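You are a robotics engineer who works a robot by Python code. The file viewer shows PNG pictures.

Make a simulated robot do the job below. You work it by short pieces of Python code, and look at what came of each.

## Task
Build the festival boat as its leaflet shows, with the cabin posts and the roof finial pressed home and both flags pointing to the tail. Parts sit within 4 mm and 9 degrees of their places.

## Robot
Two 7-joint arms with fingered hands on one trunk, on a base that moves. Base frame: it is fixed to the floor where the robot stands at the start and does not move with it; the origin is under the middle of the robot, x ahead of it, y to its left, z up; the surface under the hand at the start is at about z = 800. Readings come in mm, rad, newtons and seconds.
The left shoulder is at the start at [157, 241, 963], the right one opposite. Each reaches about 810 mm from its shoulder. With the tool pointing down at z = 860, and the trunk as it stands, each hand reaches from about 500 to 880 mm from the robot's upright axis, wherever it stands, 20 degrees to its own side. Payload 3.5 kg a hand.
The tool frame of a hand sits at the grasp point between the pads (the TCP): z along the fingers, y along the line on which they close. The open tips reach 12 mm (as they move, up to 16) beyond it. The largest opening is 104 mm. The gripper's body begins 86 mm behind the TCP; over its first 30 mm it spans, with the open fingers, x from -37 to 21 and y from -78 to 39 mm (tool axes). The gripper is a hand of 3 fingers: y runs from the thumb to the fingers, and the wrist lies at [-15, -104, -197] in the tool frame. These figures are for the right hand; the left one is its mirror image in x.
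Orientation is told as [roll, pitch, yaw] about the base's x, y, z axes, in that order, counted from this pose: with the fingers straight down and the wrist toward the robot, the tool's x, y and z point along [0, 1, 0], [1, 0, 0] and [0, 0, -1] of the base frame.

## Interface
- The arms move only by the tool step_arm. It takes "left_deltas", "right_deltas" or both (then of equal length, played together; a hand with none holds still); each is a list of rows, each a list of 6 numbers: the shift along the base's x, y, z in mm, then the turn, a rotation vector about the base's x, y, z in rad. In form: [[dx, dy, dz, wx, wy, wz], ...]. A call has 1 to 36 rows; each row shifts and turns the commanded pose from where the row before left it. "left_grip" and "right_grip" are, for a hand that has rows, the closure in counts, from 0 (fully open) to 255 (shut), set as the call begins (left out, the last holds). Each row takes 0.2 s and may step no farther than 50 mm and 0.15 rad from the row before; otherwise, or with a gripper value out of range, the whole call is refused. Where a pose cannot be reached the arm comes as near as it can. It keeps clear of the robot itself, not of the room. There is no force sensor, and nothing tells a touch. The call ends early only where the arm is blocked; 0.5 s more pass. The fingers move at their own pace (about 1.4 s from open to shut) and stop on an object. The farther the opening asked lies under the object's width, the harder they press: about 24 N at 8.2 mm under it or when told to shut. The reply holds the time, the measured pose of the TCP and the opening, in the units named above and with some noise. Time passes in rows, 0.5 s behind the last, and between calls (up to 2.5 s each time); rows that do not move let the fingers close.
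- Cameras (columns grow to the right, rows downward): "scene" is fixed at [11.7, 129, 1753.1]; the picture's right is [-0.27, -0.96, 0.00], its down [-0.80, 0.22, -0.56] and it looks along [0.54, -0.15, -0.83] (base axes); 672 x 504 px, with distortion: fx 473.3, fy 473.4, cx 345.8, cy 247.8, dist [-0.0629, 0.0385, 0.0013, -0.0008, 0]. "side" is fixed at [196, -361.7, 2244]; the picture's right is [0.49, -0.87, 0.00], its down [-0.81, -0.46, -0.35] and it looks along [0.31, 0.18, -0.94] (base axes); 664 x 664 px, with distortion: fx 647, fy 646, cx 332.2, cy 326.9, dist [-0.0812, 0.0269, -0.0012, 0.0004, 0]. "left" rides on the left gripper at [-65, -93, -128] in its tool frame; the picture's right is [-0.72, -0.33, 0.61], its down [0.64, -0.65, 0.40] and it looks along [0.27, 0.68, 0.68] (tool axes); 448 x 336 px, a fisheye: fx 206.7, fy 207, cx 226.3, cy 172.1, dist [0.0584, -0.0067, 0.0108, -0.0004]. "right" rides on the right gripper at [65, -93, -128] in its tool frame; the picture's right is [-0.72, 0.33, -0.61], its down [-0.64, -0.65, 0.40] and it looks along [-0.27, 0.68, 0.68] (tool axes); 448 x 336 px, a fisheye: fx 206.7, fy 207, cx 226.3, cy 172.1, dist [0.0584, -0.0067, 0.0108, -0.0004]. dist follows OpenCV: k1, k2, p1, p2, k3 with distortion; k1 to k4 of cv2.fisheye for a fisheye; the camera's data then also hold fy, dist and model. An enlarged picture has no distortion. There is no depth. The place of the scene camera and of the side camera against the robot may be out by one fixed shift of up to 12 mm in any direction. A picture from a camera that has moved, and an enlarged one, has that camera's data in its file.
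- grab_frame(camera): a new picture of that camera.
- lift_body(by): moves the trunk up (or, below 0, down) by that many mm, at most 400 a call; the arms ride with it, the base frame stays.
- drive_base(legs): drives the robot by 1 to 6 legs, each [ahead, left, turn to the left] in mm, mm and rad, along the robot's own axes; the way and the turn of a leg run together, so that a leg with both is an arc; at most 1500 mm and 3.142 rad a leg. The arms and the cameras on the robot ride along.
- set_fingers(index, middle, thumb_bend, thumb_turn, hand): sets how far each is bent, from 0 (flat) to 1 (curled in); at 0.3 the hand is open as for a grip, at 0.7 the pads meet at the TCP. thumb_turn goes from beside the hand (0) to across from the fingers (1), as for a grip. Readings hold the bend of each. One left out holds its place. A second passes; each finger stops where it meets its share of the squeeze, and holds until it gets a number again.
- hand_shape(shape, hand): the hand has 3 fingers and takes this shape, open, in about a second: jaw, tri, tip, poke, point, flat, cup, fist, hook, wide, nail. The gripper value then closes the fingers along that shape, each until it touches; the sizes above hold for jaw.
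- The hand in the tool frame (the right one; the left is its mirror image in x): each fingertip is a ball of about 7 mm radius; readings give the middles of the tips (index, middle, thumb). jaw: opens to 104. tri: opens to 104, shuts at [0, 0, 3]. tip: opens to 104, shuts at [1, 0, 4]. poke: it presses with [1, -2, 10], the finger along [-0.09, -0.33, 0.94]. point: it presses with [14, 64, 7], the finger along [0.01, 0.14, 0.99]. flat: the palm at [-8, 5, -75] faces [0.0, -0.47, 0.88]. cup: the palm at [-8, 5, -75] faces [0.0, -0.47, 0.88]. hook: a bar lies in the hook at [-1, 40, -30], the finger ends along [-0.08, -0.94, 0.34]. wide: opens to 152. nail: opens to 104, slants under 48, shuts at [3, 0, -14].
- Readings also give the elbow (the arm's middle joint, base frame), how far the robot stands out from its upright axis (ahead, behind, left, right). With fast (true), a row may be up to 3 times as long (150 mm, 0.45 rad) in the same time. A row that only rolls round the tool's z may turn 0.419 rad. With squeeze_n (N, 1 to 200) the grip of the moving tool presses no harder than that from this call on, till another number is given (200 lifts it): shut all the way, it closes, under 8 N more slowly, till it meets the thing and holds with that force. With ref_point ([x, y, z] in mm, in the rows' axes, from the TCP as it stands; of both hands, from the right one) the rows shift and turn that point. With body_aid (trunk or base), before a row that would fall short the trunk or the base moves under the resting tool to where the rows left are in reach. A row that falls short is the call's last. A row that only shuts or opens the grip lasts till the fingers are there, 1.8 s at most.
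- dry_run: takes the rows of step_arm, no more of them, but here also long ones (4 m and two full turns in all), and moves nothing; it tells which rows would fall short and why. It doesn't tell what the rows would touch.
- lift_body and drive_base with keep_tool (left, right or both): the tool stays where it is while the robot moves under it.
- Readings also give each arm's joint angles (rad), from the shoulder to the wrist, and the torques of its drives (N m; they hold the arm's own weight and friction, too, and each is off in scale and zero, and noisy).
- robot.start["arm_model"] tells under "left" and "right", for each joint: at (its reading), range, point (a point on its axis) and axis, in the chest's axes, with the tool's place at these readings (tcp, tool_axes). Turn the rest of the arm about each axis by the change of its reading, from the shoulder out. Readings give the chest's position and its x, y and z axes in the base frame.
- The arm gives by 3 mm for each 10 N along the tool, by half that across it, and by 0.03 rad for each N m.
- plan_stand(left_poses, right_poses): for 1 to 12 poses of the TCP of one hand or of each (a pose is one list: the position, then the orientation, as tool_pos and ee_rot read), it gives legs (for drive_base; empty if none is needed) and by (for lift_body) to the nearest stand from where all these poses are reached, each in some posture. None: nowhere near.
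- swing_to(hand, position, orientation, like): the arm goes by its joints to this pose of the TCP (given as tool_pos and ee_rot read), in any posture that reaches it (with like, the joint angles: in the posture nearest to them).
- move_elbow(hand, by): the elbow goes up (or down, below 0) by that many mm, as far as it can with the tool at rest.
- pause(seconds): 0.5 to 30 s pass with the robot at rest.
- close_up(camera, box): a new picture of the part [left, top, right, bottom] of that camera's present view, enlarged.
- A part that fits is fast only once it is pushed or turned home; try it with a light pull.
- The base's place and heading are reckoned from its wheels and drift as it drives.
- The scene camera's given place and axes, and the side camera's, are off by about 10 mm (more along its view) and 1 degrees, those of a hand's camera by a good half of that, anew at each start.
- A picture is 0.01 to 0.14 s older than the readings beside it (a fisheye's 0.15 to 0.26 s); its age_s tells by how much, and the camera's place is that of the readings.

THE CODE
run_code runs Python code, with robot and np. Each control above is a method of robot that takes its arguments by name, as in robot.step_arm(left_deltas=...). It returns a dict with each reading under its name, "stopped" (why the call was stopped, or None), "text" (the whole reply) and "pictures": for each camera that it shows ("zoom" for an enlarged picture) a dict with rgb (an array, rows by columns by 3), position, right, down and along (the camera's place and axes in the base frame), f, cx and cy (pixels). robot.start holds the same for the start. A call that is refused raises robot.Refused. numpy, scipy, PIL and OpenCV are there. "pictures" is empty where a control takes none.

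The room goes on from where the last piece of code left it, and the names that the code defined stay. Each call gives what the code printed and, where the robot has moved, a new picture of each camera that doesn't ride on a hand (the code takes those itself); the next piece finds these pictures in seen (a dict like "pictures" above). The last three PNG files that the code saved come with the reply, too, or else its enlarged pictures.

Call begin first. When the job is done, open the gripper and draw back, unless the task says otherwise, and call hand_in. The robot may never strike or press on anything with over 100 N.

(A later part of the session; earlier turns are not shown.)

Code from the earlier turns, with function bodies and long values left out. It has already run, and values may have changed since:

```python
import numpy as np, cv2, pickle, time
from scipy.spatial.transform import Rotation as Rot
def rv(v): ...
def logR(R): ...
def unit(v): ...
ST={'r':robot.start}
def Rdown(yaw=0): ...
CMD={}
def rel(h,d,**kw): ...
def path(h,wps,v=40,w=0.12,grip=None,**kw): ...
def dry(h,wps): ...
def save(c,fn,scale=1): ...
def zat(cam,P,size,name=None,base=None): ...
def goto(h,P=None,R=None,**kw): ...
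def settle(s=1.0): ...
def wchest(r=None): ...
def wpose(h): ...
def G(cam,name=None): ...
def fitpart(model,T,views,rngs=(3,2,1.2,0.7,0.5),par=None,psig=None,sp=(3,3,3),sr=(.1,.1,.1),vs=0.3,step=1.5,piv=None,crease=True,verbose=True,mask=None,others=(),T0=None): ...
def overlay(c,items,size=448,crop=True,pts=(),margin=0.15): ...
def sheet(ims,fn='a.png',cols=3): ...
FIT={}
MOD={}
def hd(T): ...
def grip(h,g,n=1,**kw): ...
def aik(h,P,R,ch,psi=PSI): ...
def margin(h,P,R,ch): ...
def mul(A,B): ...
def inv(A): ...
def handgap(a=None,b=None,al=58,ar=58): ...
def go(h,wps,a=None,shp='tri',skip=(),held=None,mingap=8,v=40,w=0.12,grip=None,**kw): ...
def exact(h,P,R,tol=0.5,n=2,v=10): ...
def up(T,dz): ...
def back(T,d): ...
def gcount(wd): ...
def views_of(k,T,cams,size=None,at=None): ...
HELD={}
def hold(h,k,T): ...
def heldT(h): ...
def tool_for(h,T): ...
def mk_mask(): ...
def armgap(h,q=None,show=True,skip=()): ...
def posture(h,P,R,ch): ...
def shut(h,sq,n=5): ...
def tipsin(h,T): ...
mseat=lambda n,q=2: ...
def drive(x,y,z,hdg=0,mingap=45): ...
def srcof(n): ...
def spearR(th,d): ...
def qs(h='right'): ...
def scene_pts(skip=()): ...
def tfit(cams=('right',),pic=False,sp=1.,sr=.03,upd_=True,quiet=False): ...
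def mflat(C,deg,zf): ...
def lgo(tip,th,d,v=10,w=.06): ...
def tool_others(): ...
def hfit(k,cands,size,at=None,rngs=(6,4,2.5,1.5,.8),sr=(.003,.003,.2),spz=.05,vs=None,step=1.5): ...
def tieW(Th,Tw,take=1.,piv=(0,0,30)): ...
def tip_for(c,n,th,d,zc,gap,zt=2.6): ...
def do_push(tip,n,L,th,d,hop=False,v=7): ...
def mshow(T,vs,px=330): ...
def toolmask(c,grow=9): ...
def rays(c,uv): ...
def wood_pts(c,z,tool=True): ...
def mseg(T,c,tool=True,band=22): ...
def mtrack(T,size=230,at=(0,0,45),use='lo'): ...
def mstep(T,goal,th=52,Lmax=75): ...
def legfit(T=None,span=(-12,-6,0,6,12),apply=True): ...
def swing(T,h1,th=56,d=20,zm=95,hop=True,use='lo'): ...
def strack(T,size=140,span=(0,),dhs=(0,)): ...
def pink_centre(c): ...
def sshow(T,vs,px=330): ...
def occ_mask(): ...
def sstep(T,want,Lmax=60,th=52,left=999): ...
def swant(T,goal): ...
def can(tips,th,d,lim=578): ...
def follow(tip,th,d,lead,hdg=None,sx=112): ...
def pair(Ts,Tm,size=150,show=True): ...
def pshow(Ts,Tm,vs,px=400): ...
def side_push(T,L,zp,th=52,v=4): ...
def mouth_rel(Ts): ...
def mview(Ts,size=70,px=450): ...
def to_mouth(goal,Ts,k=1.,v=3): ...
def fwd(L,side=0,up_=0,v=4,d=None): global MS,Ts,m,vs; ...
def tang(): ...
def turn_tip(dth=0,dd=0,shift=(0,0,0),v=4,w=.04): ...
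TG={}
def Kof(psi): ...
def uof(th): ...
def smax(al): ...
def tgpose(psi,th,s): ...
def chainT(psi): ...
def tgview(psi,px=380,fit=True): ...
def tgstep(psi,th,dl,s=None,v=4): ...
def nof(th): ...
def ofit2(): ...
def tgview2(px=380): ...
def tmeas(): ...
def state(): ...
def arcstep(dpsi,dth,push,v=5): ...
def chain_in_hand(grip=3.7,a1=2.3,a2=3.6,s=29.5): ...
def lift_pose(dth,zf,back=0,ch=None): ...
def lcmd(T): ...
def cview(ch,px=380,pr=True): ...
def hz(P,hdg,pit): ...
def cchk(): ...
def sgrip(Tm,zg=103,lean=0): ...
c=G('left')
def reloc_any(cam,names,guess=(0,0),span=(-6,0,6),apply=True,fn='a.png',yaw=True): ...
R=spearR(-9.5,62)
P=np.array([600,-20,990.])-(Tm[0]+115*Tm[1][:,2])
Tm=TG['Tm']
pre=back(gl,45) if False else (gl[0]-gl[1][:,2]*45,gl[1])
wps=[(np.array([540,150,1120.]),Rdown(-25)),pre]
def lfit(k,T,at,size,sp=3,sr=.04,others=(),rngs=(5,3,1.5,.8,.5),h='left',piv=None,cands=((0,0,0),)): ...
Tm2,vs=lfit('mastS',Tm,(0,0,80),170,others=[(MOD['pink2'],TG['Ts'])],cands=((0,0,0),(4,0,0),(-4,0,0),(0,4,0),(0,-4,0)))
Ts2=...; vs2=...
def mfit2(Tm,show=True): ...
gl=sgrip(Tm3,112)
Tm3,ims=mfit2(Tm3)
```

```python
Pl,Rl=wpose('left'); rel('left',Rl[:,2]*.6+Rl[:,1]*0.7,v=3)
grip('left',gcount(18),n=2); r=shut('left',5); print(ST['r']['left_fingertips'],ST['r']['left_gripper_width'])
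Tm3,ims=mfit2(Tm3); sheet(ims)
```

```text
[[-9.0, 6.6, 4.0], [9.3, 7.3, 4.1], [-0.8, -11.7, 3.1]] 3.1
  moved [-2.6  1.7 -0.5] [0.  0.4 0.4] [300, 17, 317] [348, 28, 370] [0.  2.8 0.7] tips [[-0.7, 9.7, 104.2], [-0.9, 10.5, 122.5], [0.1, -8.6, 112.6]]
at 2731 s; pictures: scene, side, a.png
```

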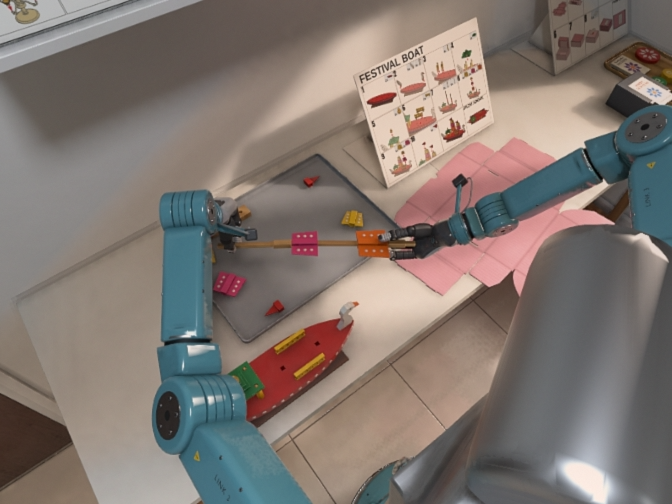

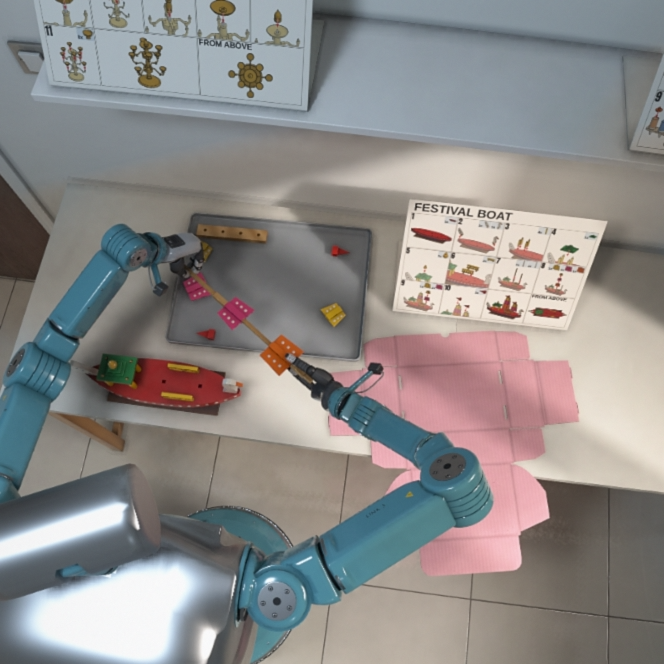

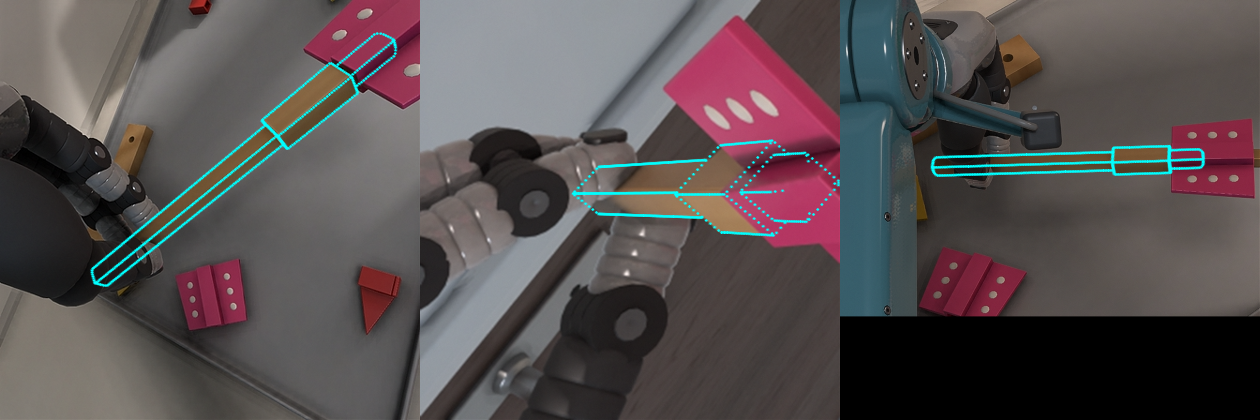

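```python
grip('left',255,n=3,squeeze_n=11); settle(.5)
Tm3,ims=mfit2(Tm3); hold('left','mastS',Tm3)
def sail_on_tool(px=380,cands=(0,-4,4)):
    To,T=ofit2(); Ts_=mul(wpose('right'),TG['ch'][1]); tpn=T[0]+202.6*T[1][:,2]; dep=TG.get('dep',32.5); best=None
    v=zat('right',tpn-(dep-18)*T[1][:,2],75 if dep<60 else 100)
    for d in cands:
        T2,i=fitpart(MOD['pink2'],(tpn-(dep+d)*T[1][:,2]-.8*T[1][:,0],T[1]),[v],rngs=(4,2.5,1.5,.8,.5),sp=(3,3,3),sr=(.04,.04,.04),mask=occ_mask(),verbose=False,vs=.01,step=1.,others=[(MOD['mastL'],T),(MOD['orange'],To)],piv=(0,0,0))
        if best is None or i['inl'][0]>best[1]['inl'][0]: best=(T2,i)
        if i['inl'][0]>.75*i['nvis'][0]: break
    T2,i=best; TG['Ts']=T2; TG['dep']=(tpn-T2[0])@T[1][:,2]; print('   sail depth %.1f q %.2f pitch up %.1f'%(TG['dep'],i['inl'][0]/i['nvis'][0],np.degrees(np.arcsin(T2[1][2,2])))); return overlay(v,[(MOD['pink2'],T2)],px,crop=False)
ims=[sail_on_tool()]; u=Tm3[1][:,2]
rel('left',[0,0,4],v=3); settle(.5); ims.append(sail_on_tool())
for k in range(3):
    rel('left',u*4,v=3); settle(.5); ims.append(sail_on_tool())
    if TG['dep']<27: break
v=zat('left',TG['Ts'][0]+45*TG['Ts'][1][:,2],90); ims.append(overlay(v,[],380,crop=False)); sheet(ims)
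```

```text
moved [ 0.1 -0.3 -0.4] [-0.   0.  -0.5] [291, 26, 319] [346, 42, 371] [0.  2.4 0.7] tips [[-1.8, 9.5, 104.3], [-0.2, 9.8, 121.5], [0.8, -7.7, 113.3]]
  orange turned [-5.25  0.4   1.16] origin [-5.5 -0.7 -8.4] free tip would be [  5.7  10.9 158.7] q 0.72
   sail depth 32.6 q 0.88 pitch up 3.1
  orange turned [-4.59  0.58  0.56] origin [-5.8 -0.4 -8.4] free tip would be [  6.    9.1 158.8] q 0.72
   sail depth 32.9 q 0.88 pitch up 3.7
  orange turned [-4.35  0.71  0.53] origin [-5.8 -0.4 -8.4] free tip would be [  6.4   8.4 158.7] q 0.72
   sail depth 30.2 q 0.87 pitch up 3.9
  orange turned [-4.43  0.67  0.53] origin [-5.8 -0.4 -8.4] free tip would be [  6.3   8.6 158.8] q 0.72
   sail depth 29.9 q 0.87 pitch up 3.9
  orange turned [-4.21  0.13  0.32] origin [-5.7 -0.4 -8.5] free tip would be [  4.8   8.  158.8] q 0.69
   sail depth 26.1 q 0.84 pitch up 3.7
at 2737 s; pictures: scene, side, a.png
```

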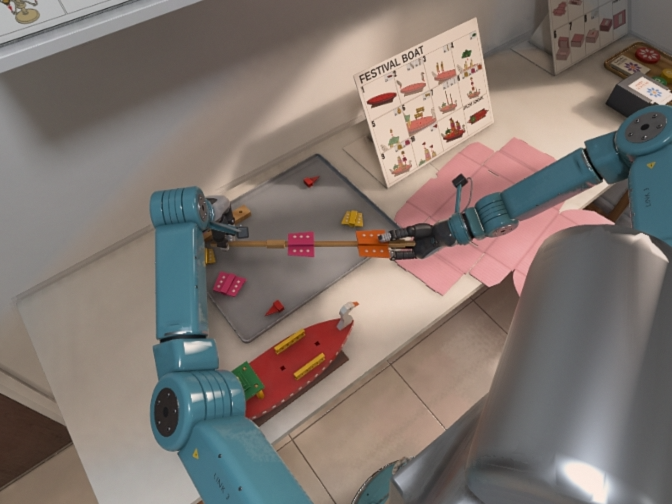

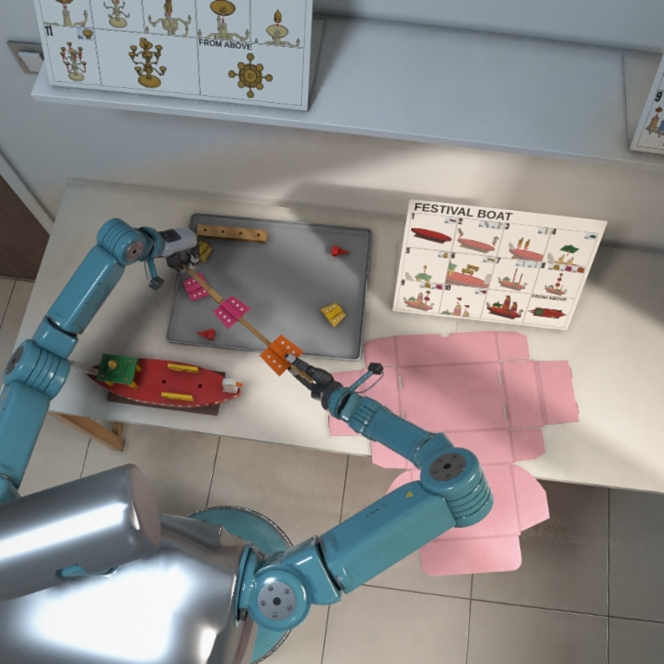

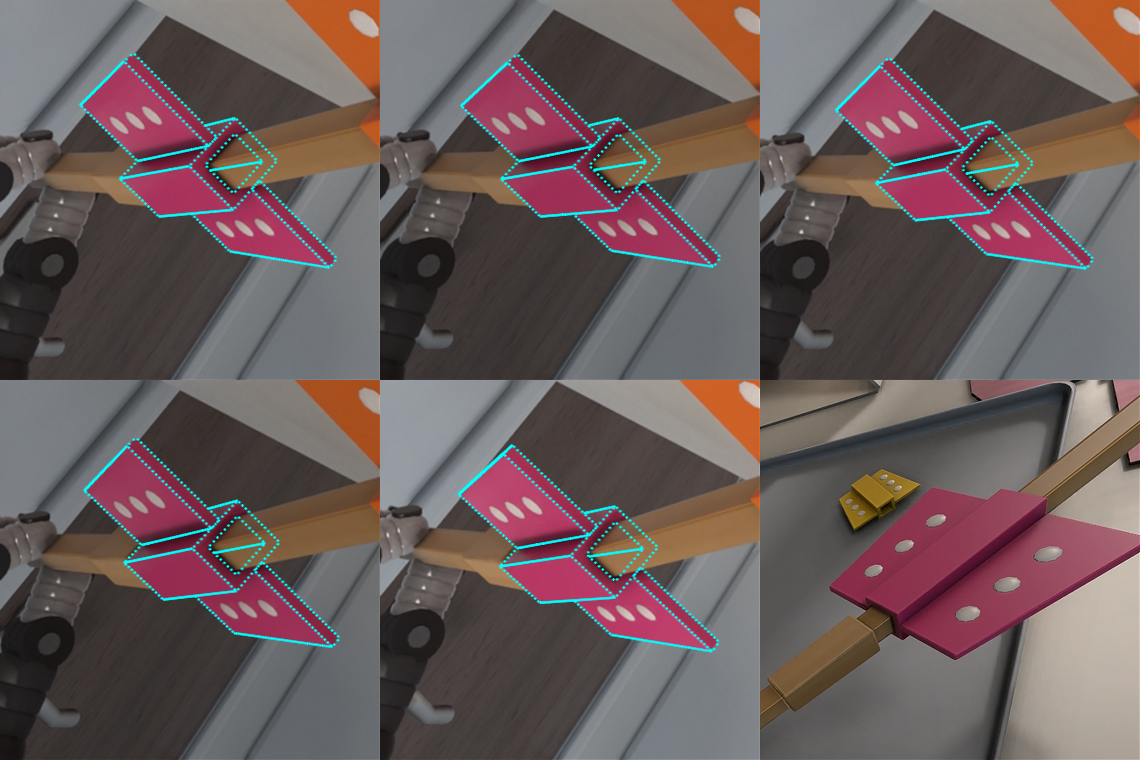

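```python
def pitch(T): return np.degrees(np.arcsin(T[1][2,2]))
def joint_state():
    im=sail_on_tool(); Ts_=TG['Ts']; To,T=mul(wpose('right'),ST['oin']),None; T=mul(To,mul(inv(TG['free'][0]),TG['free'][1]))
    Tm_,vs=lfit('mastS',heldT('left'),(0,0,50),150,sp=.7,sr=.02,others=[(MOD['pink2'],Ts_)],rngs=(3,1.5,.8,.5),piv=(0,0,112)); hold('left','mastS',Tm_)
    Tl,vs2=lfit('pink2',Ts_,(0,0,25),100,others=[(MOD['mastS'],Tm_)],cands=((0,0,0),(3,0,0),(-3,0,0)))
    print('   pitch tool %.1f sail %.1f (left cam %.1f) mast %.1f | head tool %.1f sail %.1f (%.1f) mast %.1f | peg out %.1f roll diff %.1f'%(pitch(T),pitch(Ts_),pitch(Tl),pitch(Tm_),hd(T),hd(Ts_),hd(Tl),hd(Tm_),(Tm_[0]-Tl[0])@Tl[1][:,2]-49.8,np.degrees(logR(Tl[1].T@Tm_[1]))[2]))
    return T,Ts_,Tl,Tm_,[im,overlay(vs2[0],[],380,crop=False)]
def turn_about(h,C,w,shift=(0,0,0),v=3,wv=.02):
    Pm,Rm=wpose(h); Pc,Rc=CMD[h]; Q=rv(w); path(h,[(Pc+(C+Q@(Pm-C)-Pm)+np.asarray(shift,float),Q@Rc)],v=v,w=wv)
T,Ts_,Tl,Tm_,ims=joint_state()
ax=unit(np.cross(Tm_[1][:,2],[0,0,1]))
turn_about('left',Tm_[0]-12*Tm_[1][:,2],ax*np.radians(5),[0,0,3]); settle(.5)
T,Ts_,Tl,Tm_,i2=joint_state(); sheet(ims+i2,cols=4)
```

```text
orange turned [-4.21  0.14  0.31] origin [-5.7 -0.4 -8.5] free tip would be [  4.8   8.  158.8] q 0.70
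   sail depth 26.0 q 0.86 pitch up 3.8
   mastS moved [-2.4  1.9  1. ] [-1.1 -0.5 -2.4] [322] [360] sd [0.23 0.21 0.53]
   pink2 moved [0.6 2.9 0.5] [ 0.  -0.7  0.3] [351] [407] sd [0.06 0.17 0.25]
   pitch tool 6.5 sail 3.8 (left cam 4.2) mast -0.4 | head tool 58.4 sail 57.4 (57.8) mast 53.8 | peg out 7.7 roll diff -3.4
  orange turned [-3.7   0.32  0.88] origin [-5.6 -0.4 -8.5] free tip would be [  5.4   6.7 158.8] q 0.70
   sail depth 25.8 q 0.91 pitch up 6.7
   mastS moved [ 0.2 -0.2 -0.4] [ 0.5 -0.2  0.2] [317] [364] sd [0.26 0.17 0.53]
   pink2 moved [0.5 2.6 0.2] [ 0.  -0.7  0.2] [353] [405] sd [0.07 0.15 0.26]
   pitch tool 7.0 sail 6.7 (left cam 7.2) mast 5.2 | head tool 58.3 sail 58.0 (58.3) mast 53.9 | peg out 7.6 roll diff -3.6
at 2739 s; pictures: scene, side, a.png
```

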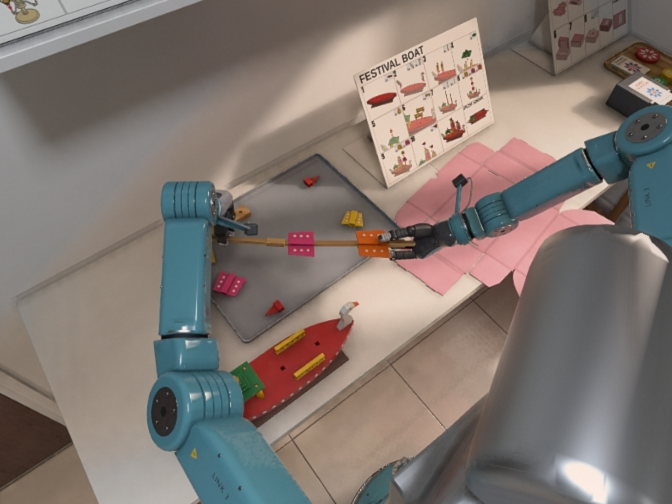

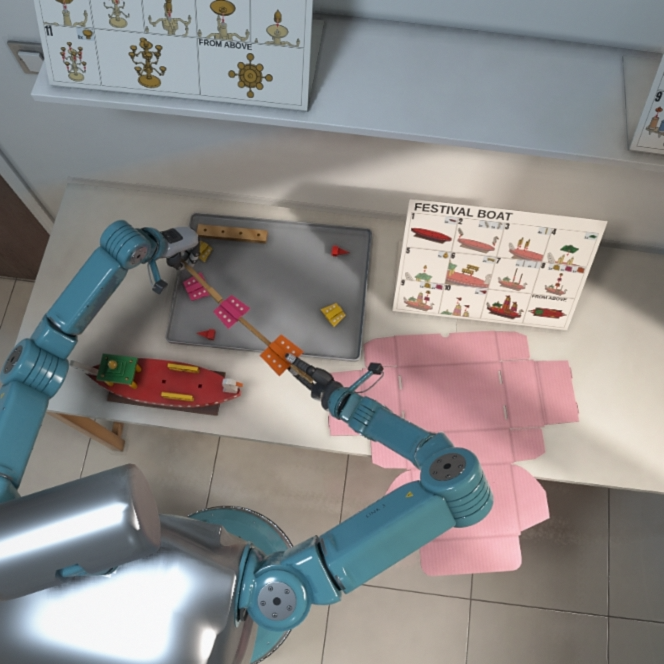

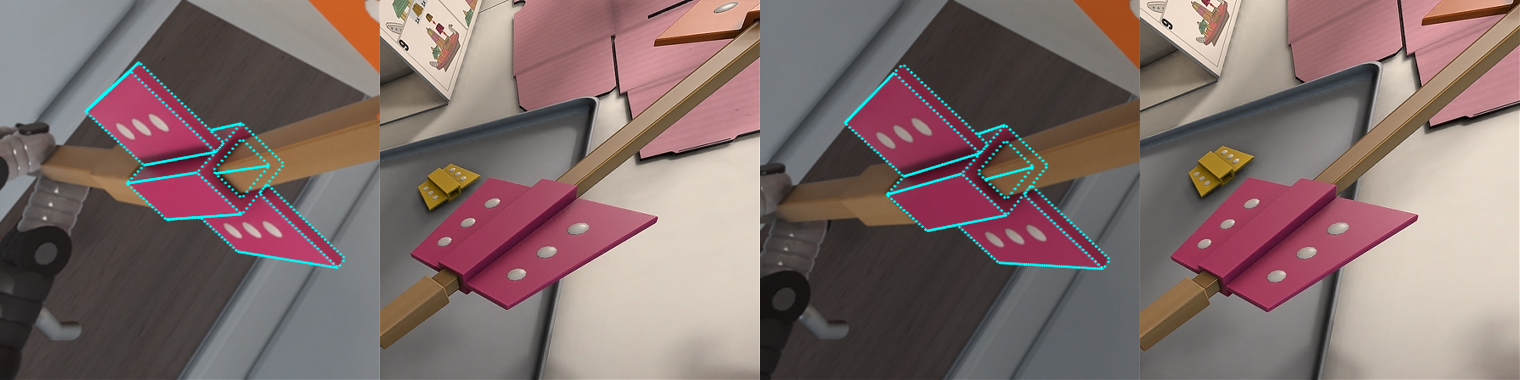

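```python
ax=unit(np.cross(Tm_[1][:,2],[0,0,1]))
turn_about('left',Tm_[0]-13*Tm_[1][:,2],np.array([0,0,np.radians(4)])+ax*np.radians(1.5)+Tm_[1][:,2]*np.radians(2)); settle(.5)
u=T[1][:,2]; rel('left',-u*12.5,v=3); settle(.5)
T,Ts_,Tl,Tm_,ims=joint_state(); TG['dep0']=TG['dep']
for k in range(5):
    rel('left',u*5.5,v=3); settle(.5); im=sail_on_tool()
    if TG['dep']<25: break
v=zat('left',TG['Ts'][0]+45*TG['Ts'][1][:,2],90); sheet(ims+[im,overlay(v,[],380,crop=False)],cols=4)
```

```text
orange turned [-4.3   1.1   1.05] origin [-5.7 -0.6 -8.5] free tip would be [  7.6   8.3 158.6] q 0.69
   sail depth 31.0 q 0.89 pitch up 6.0
   mastS moved [ 1.2  0.1 -0.5] [ 0.1 -0.8  0.8] [298] [327] sd [0.27 0.13 0.54]
   pink2 moved [ 0.5  1.3 -0.2] [ 0.2 -0.9  0.3] [341] [396] sd [0.07 0.12 0.23]
   pitch tool 6.4 sail 6.0 (left cam 6.7) mast 7.3 | head tool 57.4 sail 58.5 (58.9) mast 58.7 | peg out 1.6 roll diff -2.9
  orange turned [-3.79  0.21  1.01] origin [-5.5 -0.5 -8.6] free tip would be [  5.2   6.8 158.7] q 0.70
   sail depth 30.1 q 0.87 pitch up 6.8
  orange turned [-3.88  0.37  1.  ] origin [-5.5 -0.5 -8.6] free tip would be [  5.7   7.1 158.7] q 0.69
   sail depth 30.0 q 0.88 pitch up 6.7
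  orange turned [-3.59 -0.47  0.99] origin [-5.3 -0.4 -8.7] free tip would be [  3.4   6.3 158.8] q 0.69
   sail depth 29.9 q 0.87 pitch up 7.0
  orange turned [-4.06  1.4   0.3 ] origin [-6.  -0.4 -8.5] free tip would be [  8.3   7.6 158.6] q 0.69
   sail depth 29.9 q 0.88 pitch up 6.5
  orange turned [-4.07  1.41  0.32] origin [-6.  -0.4 -8.5] free tip would be [  8.3   7.6 158.6] q 0.70
   sail depth 30.0 q 0.88 pitch up 6.5
at 2749 s; pictures: scene, side, a.png
```

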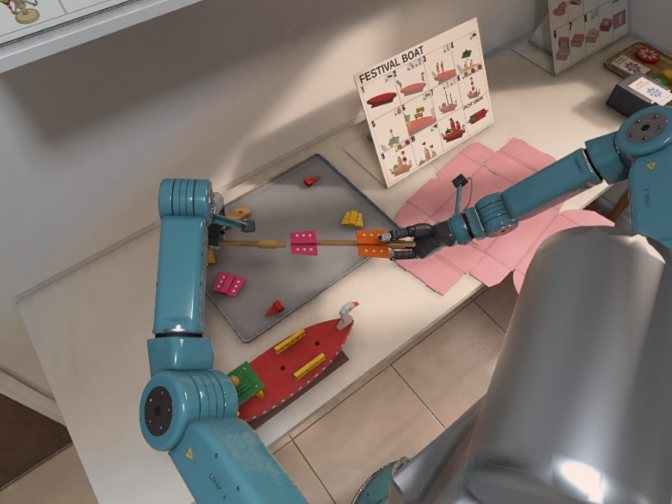

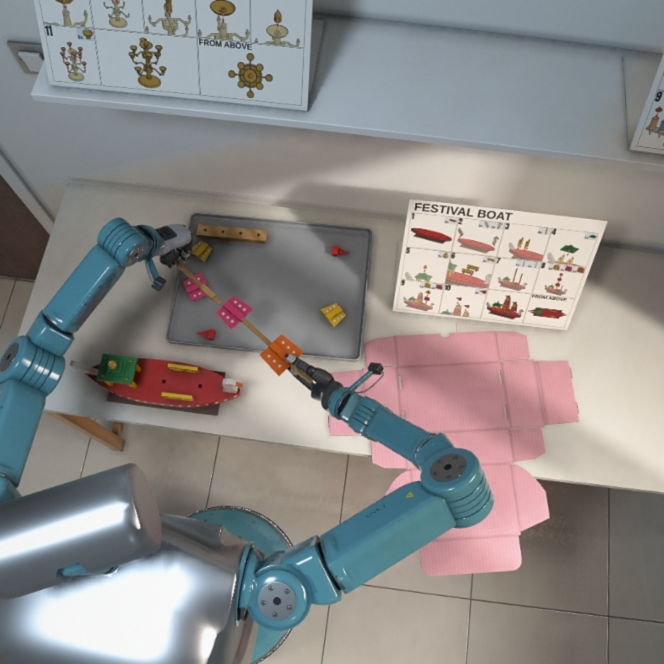

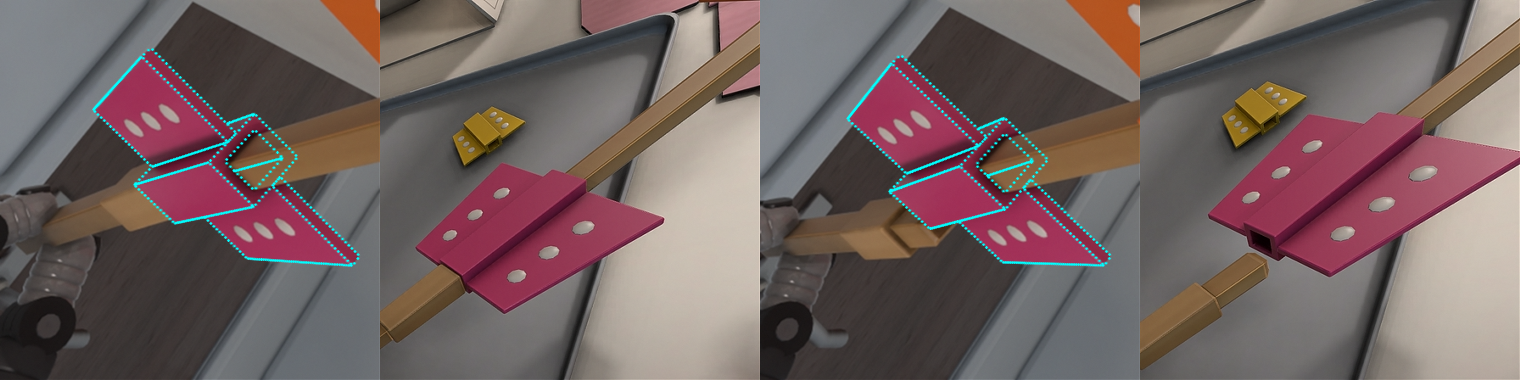

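```python
Pl,Rl=wpose('left'); go('left',[(Pl+u*25,Rl),(Pl+u*25+[-25,75,10],Rl)],a=12,held=HELD['left'],v=12); settle(.5)
Pr,Rr_=wpose('right'); R=spearR(-30,62); wps=[(Pr+[0,0,15],R)]; print(dry('right',wps)[:200])
go('right',wps,a=12,held=HELD['right'],v=10,w=.03); settle(1.0); qs()
TG['dep']=108; im=sail_on_tool(cands=(0,-10,-30,-50,-78)); c=G('right'); sheet([im,overlay(c,[],380,crop=False)])
```

```text
gaps: floor 187.0 (part @0), roof inf (index @0), post0 inf (index @0)
right hand would fall short: row 1 (row 1: joint 1, 7 at its end (1 is at the shoulder); short by 8.0 mm and 0.244 rad; another posture of the arm reaches the last pose; with body_aid the robot looks 
right hand would fall short: row 1 (row 1: joint 1, 7 at its end (1 is at the shoulder); short by 9.0 mm and 0.244 rad; another posture of the arm reaches the last pose; with body_aid the robot looks for a place from which the rows are in reach)
right fingertips at the last pose, as now bent (base frame): [[517.0, -30.0, 982.0], [500.0, -28.0, 981.0], [508.0, -41.0, 999.0]]
Traceback (most recent call last):
  File "code368", line 4, in <module>
    go('right',wps,a=12,held=HELD['right'],v=10,w=.03); settle(1.0); qs()
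    ~~^^^^^^^^^^^^^^^^^^^^^^^^^^^^^^^^^^^^^^^^^^^^^^^^
RuntimeError: not in reach
at 2752 s; pictures: scene, side
```

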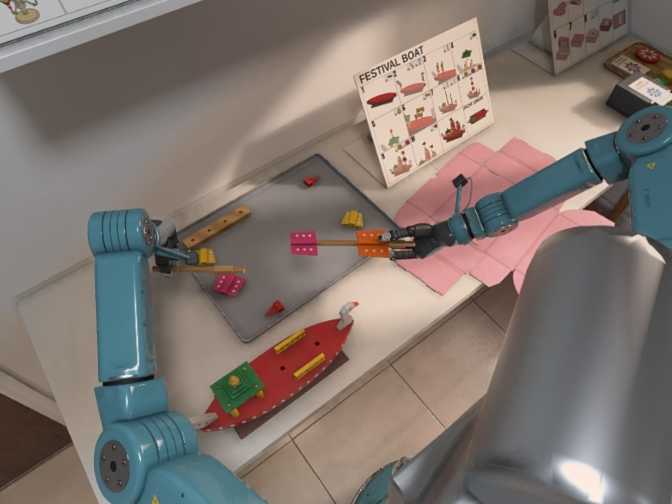

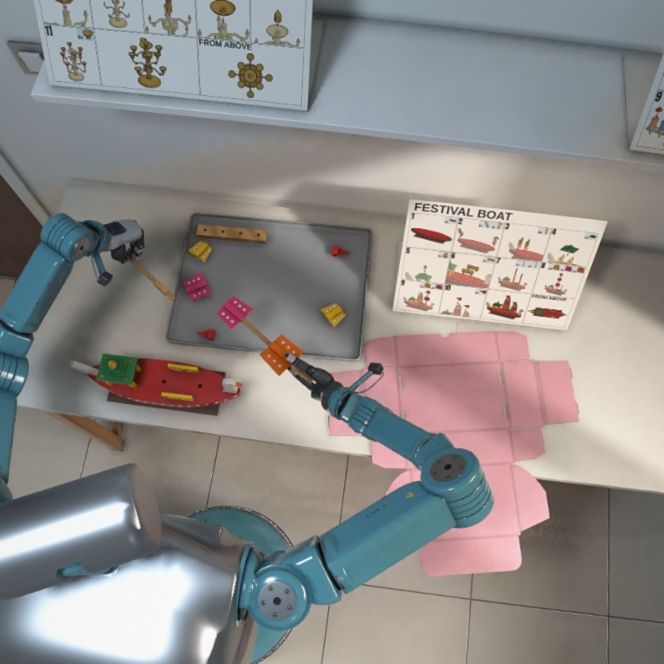

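```python
qs(); Pr,Rr_=wpose('right')
for Pq,Rq in ((Pr,Rr_),(Pr+[0,0,15],spearR(-30,62))):
    Q,m_,el,w_=aik('right',Pq,Rq,wchest()); q0=np.array(ST['r']['right_joint angles']); n=len(Q)//4
    for b_ in range(4):
        idx=[i for i in range(b_*n,(b_+1)*n) if m_[i]>0]
        if idx: j=idx[np.argmax(m_[idx])]; print(b_,len(idx),'best',Q[j].round(2),m_[j].round(2),el[j].round(0),'elbow z range',el[idx,2].min().round(0),el[idx,2].max().round(0))
```

```text
q [-1.17  2.18  0.52  1.94  1.11  0.34 -2.9 ] elb [ 201. -571. 1248.] tcp [ 444.7 -264.   972. ] chest [  -9. -105. 1222.] [-316.0, 438.0] [701.0, 240.0, 417.0, 558.0]
0 26 best [ 1.03  1.19 -1.39  1.93  2.13 -0.31  2.08] 0.58 [ 131. -613. 1139.] elbow z range 927.0 1271.0
1 27 best [ 1.47  1.17 -1.93  1.93 -0.34  0.19 -1.64] 0.58 [ 154. -611. 1179.] elbow z range 927.0 1271.0
2 4 best [-1.03  2.43  0.21  1.93 -1.7  -0.62  0.06] 0.13 [ 239. -535. 1290.] elbow z range 1265.0 1300.0
0 23 best [ 0.19  0.75 -0.32  1.78  2.09 -0.7   1.75] 0.73 [  62. -543.  995.] elbow z range 922.0 1205.0
1 23 best [ 0.72  1.1  -1.17  1.78  0.04  0.44 -2.22] 0.73 [ 118. -601. 1094.] elbow z range 922.0 1177.0
at 2752 s; pictures: none, as the robot has not moved
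```

```python
ok=[]
for hr in (30,45,62,75):
    for (dx,dy,dz) in ((0,0,60),(0,0,140),(-60,-60,60),(-60,-60,140),(-110,-100,100),(0,-60,100),(-60,40,120)):
        P=Pr+[dx,dy,dz]; t=dry('right',[(P,spearR(-12,hr)),(P,spearR(-30,hr))])
        print(hr,(dx,dy,dz),'OK' if 'every row' in t else t[28:110])
```

```text
30 (0, 0, 60)  row 1, 2 (row 1: joint 1, 7 at its end (1 is at the shoulder); short by 54.0 mm a
30 (0, 0, 140)  row 1, 2 (row 1: joint 1, 7 at its end (1 is at the shoulder); short by 125.0 mm 
30 (-60, -60, 60)  row 1, 2 (row 1: joint 1, 7 at its end (1 is at the shoulder); short by 95.0 mm a
30 (-60, -60, 140)  row 1, 2 (row 1: joint 1, 7 at its end (1 is at the shoulder); short by 140.0 mm 
30 (-110, -100, 100)  row 1, 2 (row 1: joint 1, 7 at its end (1 is at the shoulder); short by 155.0 mm 
30 (0, -60, 100)  row 1, 2 (row 1: joint 1, 7 at its end (1 is at the shoulder); short by 95.0 mm a
30 (-60, 40, 120)  row 1, 2 (row 1: joint 1, 7 at its end (1 is at the shoulder); short by 128.0 mm 
45 (0, 0, 60)  row 1, 2 (row 1: joint 1, 7 at its end (1 is at the shoulder); short by 50.0 mm a
45 (0, 0, 140)  row 1, 2 (row 1: joint 1, 7 at its end (1 is at the shoulder); short by 90.0 mm a
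45 (-60, -60, 60)  row 1, 2 (row 1: joint 1, 7 at its end (1 is at the shoulder); short by 68.0 mm a
45 (-60, -60, 140)  row 2 (row 2: joint 3 at its end (1 is at the shoulder); short by 0.0 mm and 0.07
45 (-110, -100, 100) OK
45 (0, -60, 100) OK
45 (-60, 40, 120)  row 1, 2 (row 1: joint 1, 7 at its end (1 is at the shoulder); short by 117.0 mm 
62 (0, 0, 60) OK
62 (0, 0, 140) OK
62 (-60, -60, 60) OK
62 (-60, -60, 140) OK
62 (-110, -100, 100) OK
62 (0, -60, 100) OK
62 (-60, 40, 120)  row 2 (row 2: joint 1, 7 at its end (1 is at the shoulder); short by 1.0 mm and 0
75 (0, 0, 60) OK
75 (0, 0, 140) OK
75 (-60, -60, 60) OK
75 (-60, -60, 140) OK
75 (-110, -100, 100) OK
75 (0, -60, 100) OK
75 (-60, 40, 120) OK
at 2752 s; pictures: scene, side
```

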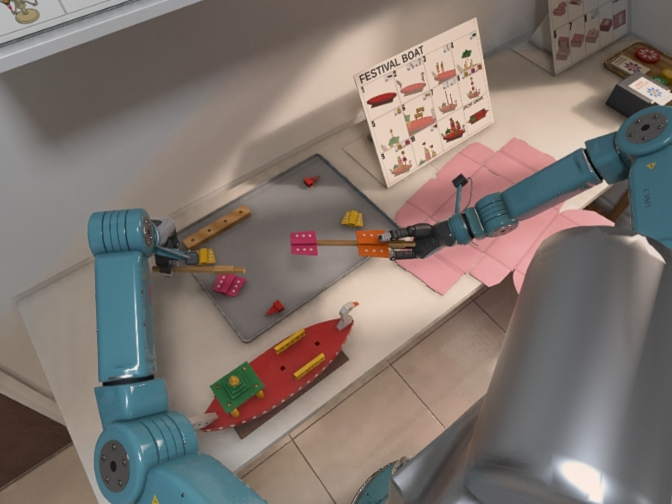

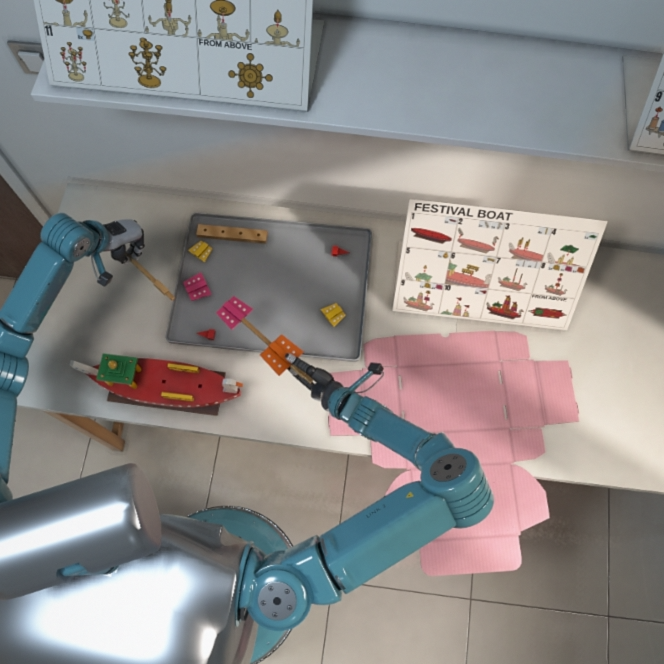

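```python
P=Pr+[0,-30,90]; go('right',[(P,spearR(-13,64))],a=12,held=HELD['right'],v=10,w=.03); qs()
go('right',[(P,spearR(-30,64))],a=12,held=HELD['right'],v=10,w=.025); settle(1.0); qs()
TG['dep']=108; im=sail_on_tool(cands=(0,-10,-30,-50,-78)); c=G('right'); sheet([im,overlay(c,[],380,crop=False)])
```

```text
gaps: swan 92.9 (part @0), floor 115.8 (palm @0), rail1 inf (index @0)
 q [-0.69  2.21  0.16  2.01  0.93  0.53 -2.59] elb [ 169. -571. 1322.] tcp [ 443.1 -294.8 1061.3] chest [  -8. -107. 1218.] [-316.0, 438.0] [701.0, 240.0, 417.0, 556.0]
 gaps: floor 178.7 (palm @3), swan inf (index @0)
 q [-1.03  2.1   0.41  1.9   1.    0.75 -2.78] elb [ 178. -586. 1258.] tcp [ 446.8 -293.4 1063.1] chest [  -8. -107. 1218.] [-316.0, 438.0] [701.0, 240.0, 417.0, 571.0]
  orange turned [-3.93  1.3   0.81] origin [-5.5 -0.8 -9.1] free tip would be [  8.4   6.8 157.9] q 0.68
   sail depth 30.7 q 0.84 pitch up 25.3
at 2758 s; pictures: scene, side, a.png
```

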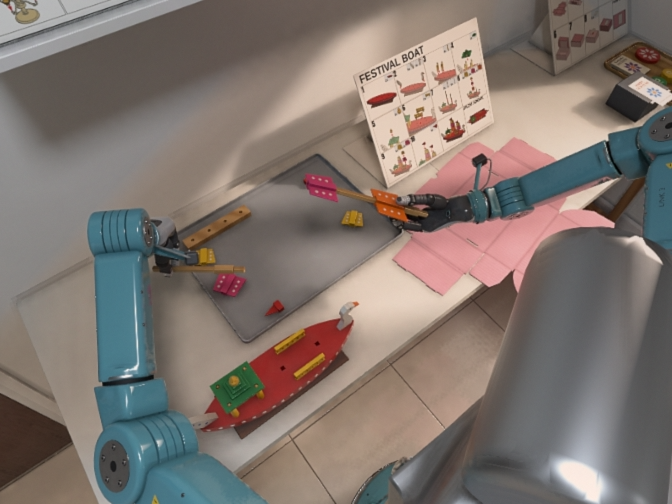

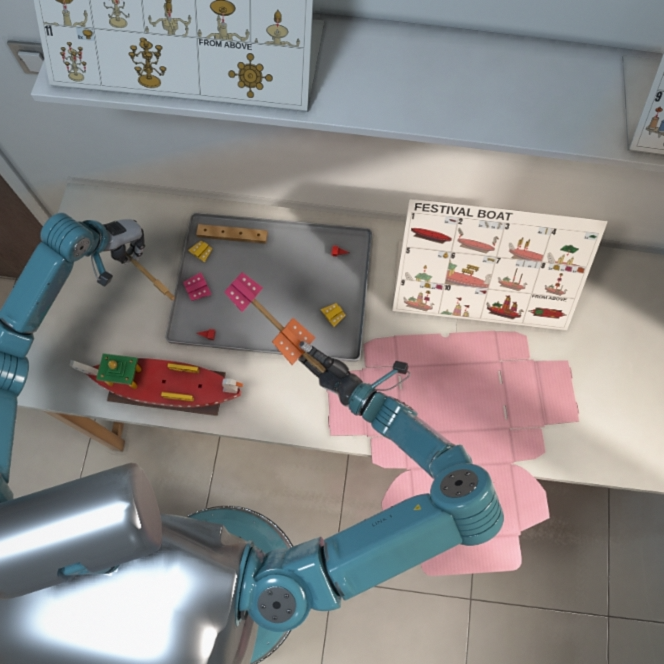

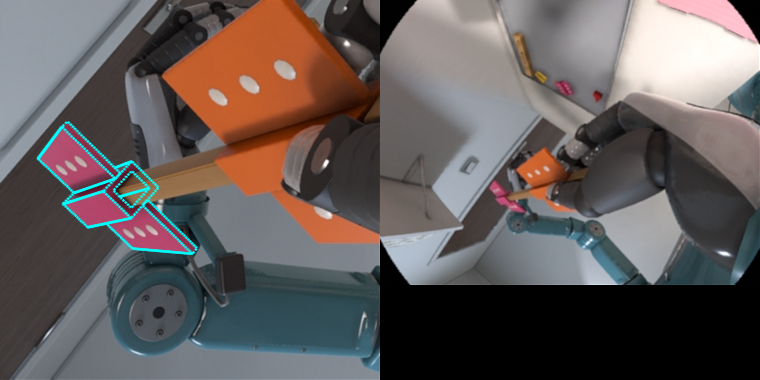

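```python
for dz,p in ((40,46),(70,46),(100,46)):
    wp=[(P+[0,0,dz],spearR(-p,66))]; t=dry('right',wp); print(t[:120])
    if 'every row' in t: break
go('right',wp,a=12,held=HELD['right'],v=10,w=.025); settle(1.0); qs()
TG['dep']=108; im=sail_on_tool(cands=(0,-10,-30,-50,-78)); c=G('right'); sheet([im,overlay(c,[],380,crop=False)])
```

```text
every row is in reach
right fingertips at the last pose, as now bent (base frame): [[531.0, -54.0, 1100.0], [514.0, -53.
 gaps: floor 179.9 (palm @0), swan inf (index @0)
 q [-1.18  2.17  0.47  1.81  1.11  1.08 -2.88] elb [ 199. -572. 1248.] tcp [ 443.3 -293.3 1101. ] chest [ -11. -106. 1225.] [-316.0, 438.0] [701.0, 240.0, 416.0, 559.0]
  orange turned [-2.92  1.36 -0.17] origin [-5.7 -0.4 -9.2] free tip would be [  8.4   4.1 158. ] q 0.53
   sail depth 108.5 q 0.73 pitch up 43.9
at 2762 s; pictures: scene, side, a.png
```

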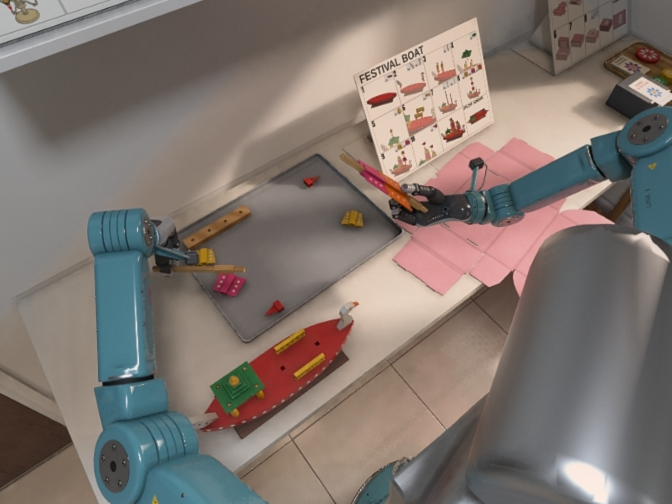

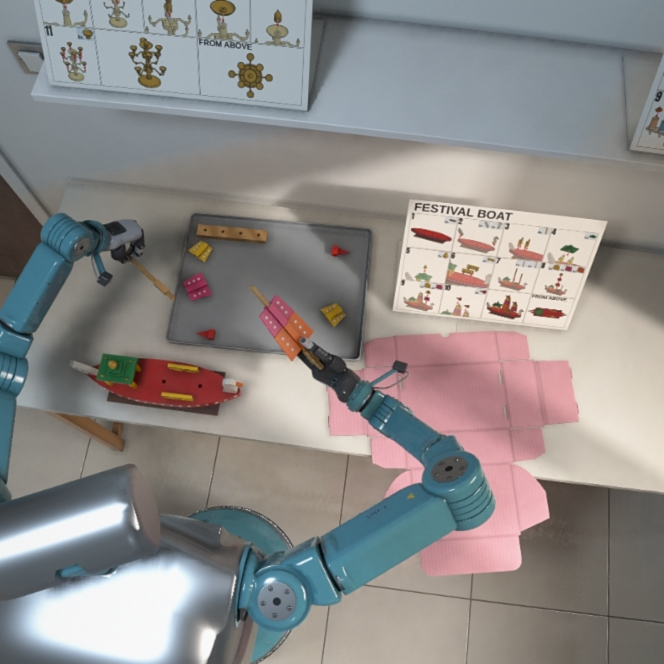

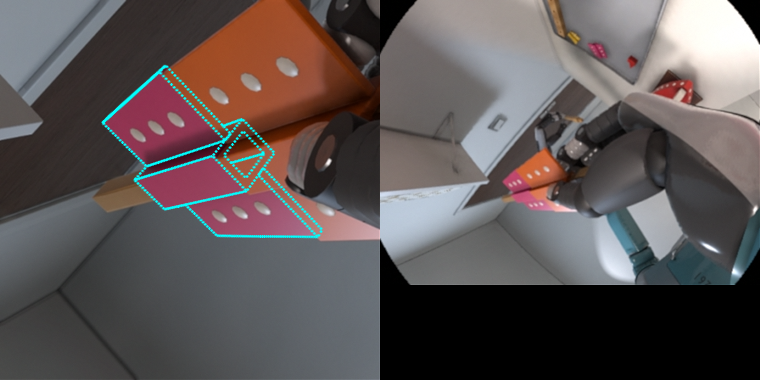

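```python
tfit(upd_=False,quiet=True) if False else None
To=mul(wpose('right'),ST['oin']); T=mul(To,mul(inv(TG['free'][0]),TG['free'][1])); hold('right','mastO',T)
v5=zat('right',T[0]+36*T[1][:,2],30); save(overlay(v5,[(MOD['mastL'],T)],500,crop=False),'a.png')
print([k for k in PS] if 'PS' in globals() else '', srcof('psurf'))
SS=[mseat('fore',q) for q in range(4)]; gS=inv(HELD['left'][1]); print(gS)
for q in range(4):
    Tt=mul(SS[q],gS); print(q,Tt[0].round(1),Tt[1][:,2].round(2))
print(list(scene_pts().keys()))
print({k:(v.min(0).round(0),v.max(0).round(0)) for k,v in scene_pts().items() if k in('leaflet','shelf','card','cardboard')})
```

```text
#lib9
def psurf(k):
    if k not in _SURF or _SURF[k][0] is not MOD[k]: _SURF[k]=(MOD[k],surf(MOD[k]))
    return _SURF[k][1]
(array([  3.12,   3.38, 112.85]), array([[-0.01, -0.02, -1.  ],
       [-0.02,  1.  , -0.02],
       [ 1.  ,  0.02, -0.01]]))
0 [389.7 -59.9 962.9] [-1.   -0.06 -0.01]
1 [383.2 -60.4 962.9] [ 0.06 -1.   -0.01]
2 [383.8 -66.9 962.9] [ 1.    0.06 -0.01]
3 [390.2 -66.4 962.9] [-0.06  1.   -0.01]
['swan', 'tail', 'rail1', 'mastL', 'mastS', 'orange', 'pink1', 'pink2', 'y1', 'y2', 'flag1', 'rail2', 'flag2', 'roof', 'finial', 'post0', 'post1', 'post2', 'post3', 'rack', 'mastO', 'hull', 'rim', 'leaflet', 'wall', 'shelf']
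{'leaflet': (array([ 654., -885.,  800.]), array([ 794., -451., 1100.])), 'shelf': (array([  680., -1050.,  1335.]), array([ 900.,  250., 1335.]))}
at 2762 s; pictures: a.png
```

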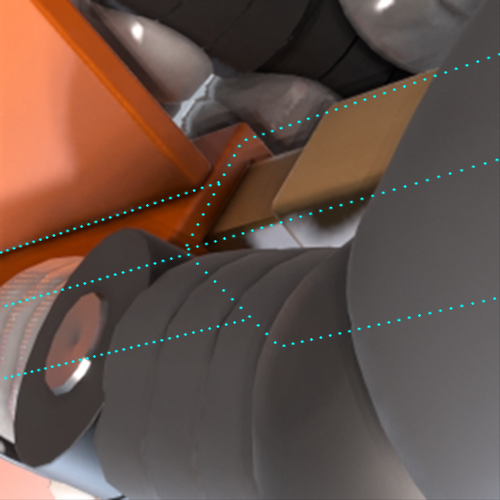

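```python
FIT['mastS']=FIT['pink2']=FIT['mastL']
HELD['right']=('mastO',(HELD['right'][1][0]-10*HELD['right'][1][1][:,2],HELD['right'][1][1]))
Pl,Rl=wpose('left'); go('left',[(Pl+[0,0,80],Rl)],a=12,held=HELD['left'],v=20)
drive(-190,-50,1222,0); qs()
for wp in ([hz([520,-260,1080],55,20),hz([520,-400,1060],25,18),hz([480,-470,1020],-5,18),hz([470,-400,1030],20,25)],
           [hz([480,-280,1090],60,30),hz([420,-380,1060],45,30),hz([400,-400,1000],30,30)]):
    print(dry('right',wp)[:250])
```

```text
gaps: floor 199.2 (part @0), roof inf (index @0), shelf inf (index @0)
 drive gaps [(102, 'shelf'), (159, 'swan')]
 base [-192.71  -47.87    0.01] chest z 1225.0
 q [-1.18  2.17  0.47  1.81  1.11  1.08 -2.88] elb [  57. -513. 1246.] tcp [ 305.3 -236.6 1101.5] chest [-150.  -48. 1225.] [-319.0, 435.0] [702.0, 240.0, 405.0, 559.0]
right hand would fall short: row 3, 4 (row 3: joint 2, 7 at its end (1 is at the shoulder); short by 67.0 mm and 0.401 rad; another posture of the arm reaches the last pose; with body_aid the robot looks for a place from which the rows are in reach)

right hand would fall short: row 3 (row 3: joint 7 at its end (1 is at the shoulder); short by 18.0 mm and 0.07 rad; another posture of the arm reaches the last pose; with body_aid the robot looks for a place from which the rows are in reach)
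right f
at 2766 s; pictures: scene, side
```

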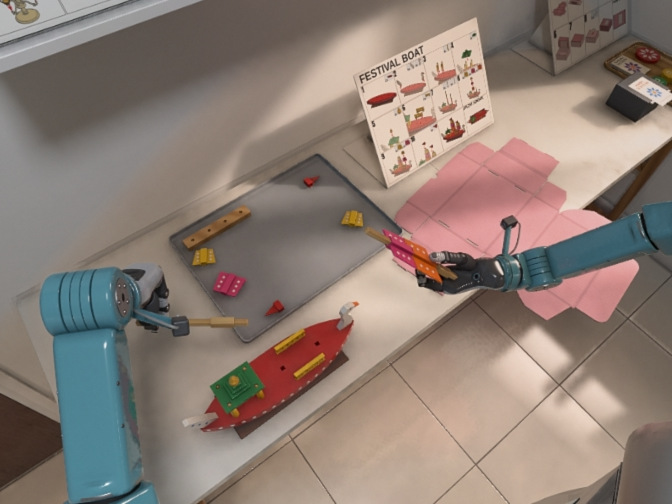

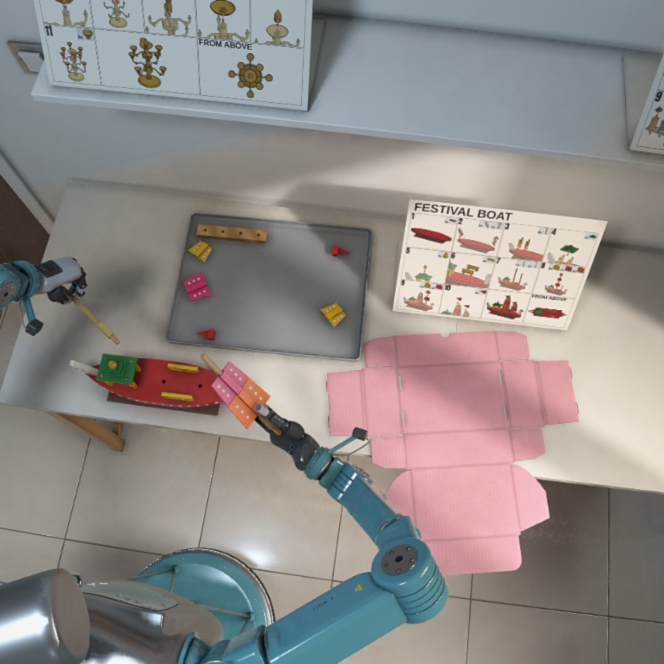

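```python
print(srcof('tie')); 
wp=[(wpose('right')[0]+[20,-60,0],spearR(-35,66))]; t=dry('right',wp); print(t[:100])
if 'every row' in t: go('right',wp,a=12,held=HELD['right'],v=12,w=.03)
SS=mseat('fore',2); Th=tool_for('left',up(SS,110)); Tg=tool_for('left',up(SS,55))
wps=[(np.array([420,40,1100.]),Rot.from_matrix(wpose('left')[1]).as_matrix()@rv(logR(wpose('left')[1].T@Th[1])*.6)),Th,Tg]
print(dry('left',wps)[:200]); print(margin('left',*tool_for('left',SS),wchest()),posture('left',*tool_for('left',SS),wchest()))
go('left',wps,a=12,held=HELD['left'],v=20,w=.07); settle(.6); qs('left'); armgap('left')
c=G('left'); save(overlay(c,[(MOD['mastS'],heldT('left'))]+[(MOD[k],FIT[k]) for k in ('swan','rail1','rail2')],900,crop=False,pts=[SS[0]]),'a.png')
```

```text
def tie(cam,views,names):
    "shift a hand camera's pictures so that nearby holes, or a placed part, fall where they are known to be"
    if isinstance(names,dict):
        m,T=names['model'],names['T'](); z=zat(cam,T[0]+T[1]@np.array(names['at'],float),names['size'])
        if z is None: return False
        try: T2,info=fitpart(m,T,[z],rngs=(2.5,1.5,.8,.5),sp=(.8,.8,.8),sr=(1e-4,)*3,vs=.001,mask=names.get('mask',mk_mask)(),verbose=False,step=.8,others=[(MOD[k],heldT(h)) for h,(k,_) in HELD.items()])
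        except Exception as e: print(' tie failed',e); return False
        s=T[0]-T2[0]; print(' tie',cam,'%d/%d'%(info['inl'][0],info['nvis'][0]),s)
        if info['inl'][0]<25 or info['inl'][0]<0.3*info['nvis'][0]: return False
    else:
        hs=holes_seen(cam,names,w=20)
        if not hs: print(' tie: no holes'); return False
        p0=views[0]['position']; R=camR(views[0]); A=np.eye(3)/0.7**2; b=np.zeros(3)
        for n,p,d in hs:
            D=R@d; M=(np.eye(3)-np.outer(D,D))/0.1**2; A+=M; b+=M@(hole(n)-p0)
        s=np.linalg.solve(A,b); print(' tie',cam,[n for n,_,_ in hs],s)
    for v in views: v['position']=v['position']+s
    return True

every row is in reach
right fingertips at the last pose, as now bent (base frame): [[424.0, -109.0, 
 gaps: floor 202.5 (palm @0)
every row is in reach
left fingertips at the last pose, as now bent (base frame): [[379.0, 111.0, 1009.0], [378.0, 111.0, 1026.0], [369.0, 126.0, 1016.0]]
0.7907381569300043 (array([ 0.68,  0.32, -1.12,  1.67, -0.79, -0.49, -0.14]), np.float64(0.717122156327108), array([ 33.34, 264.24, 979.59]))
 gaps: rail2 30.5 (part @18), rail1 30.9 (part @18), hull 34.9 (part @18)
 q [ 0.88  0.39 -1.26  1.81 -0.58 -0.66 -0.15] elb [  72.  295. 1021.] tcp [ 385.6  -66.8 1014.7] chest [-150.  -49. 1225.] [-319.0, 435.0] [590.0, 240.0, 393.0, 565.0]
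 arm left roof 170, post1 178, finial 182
at 2775 s; pictures: scene, side, a.png
```

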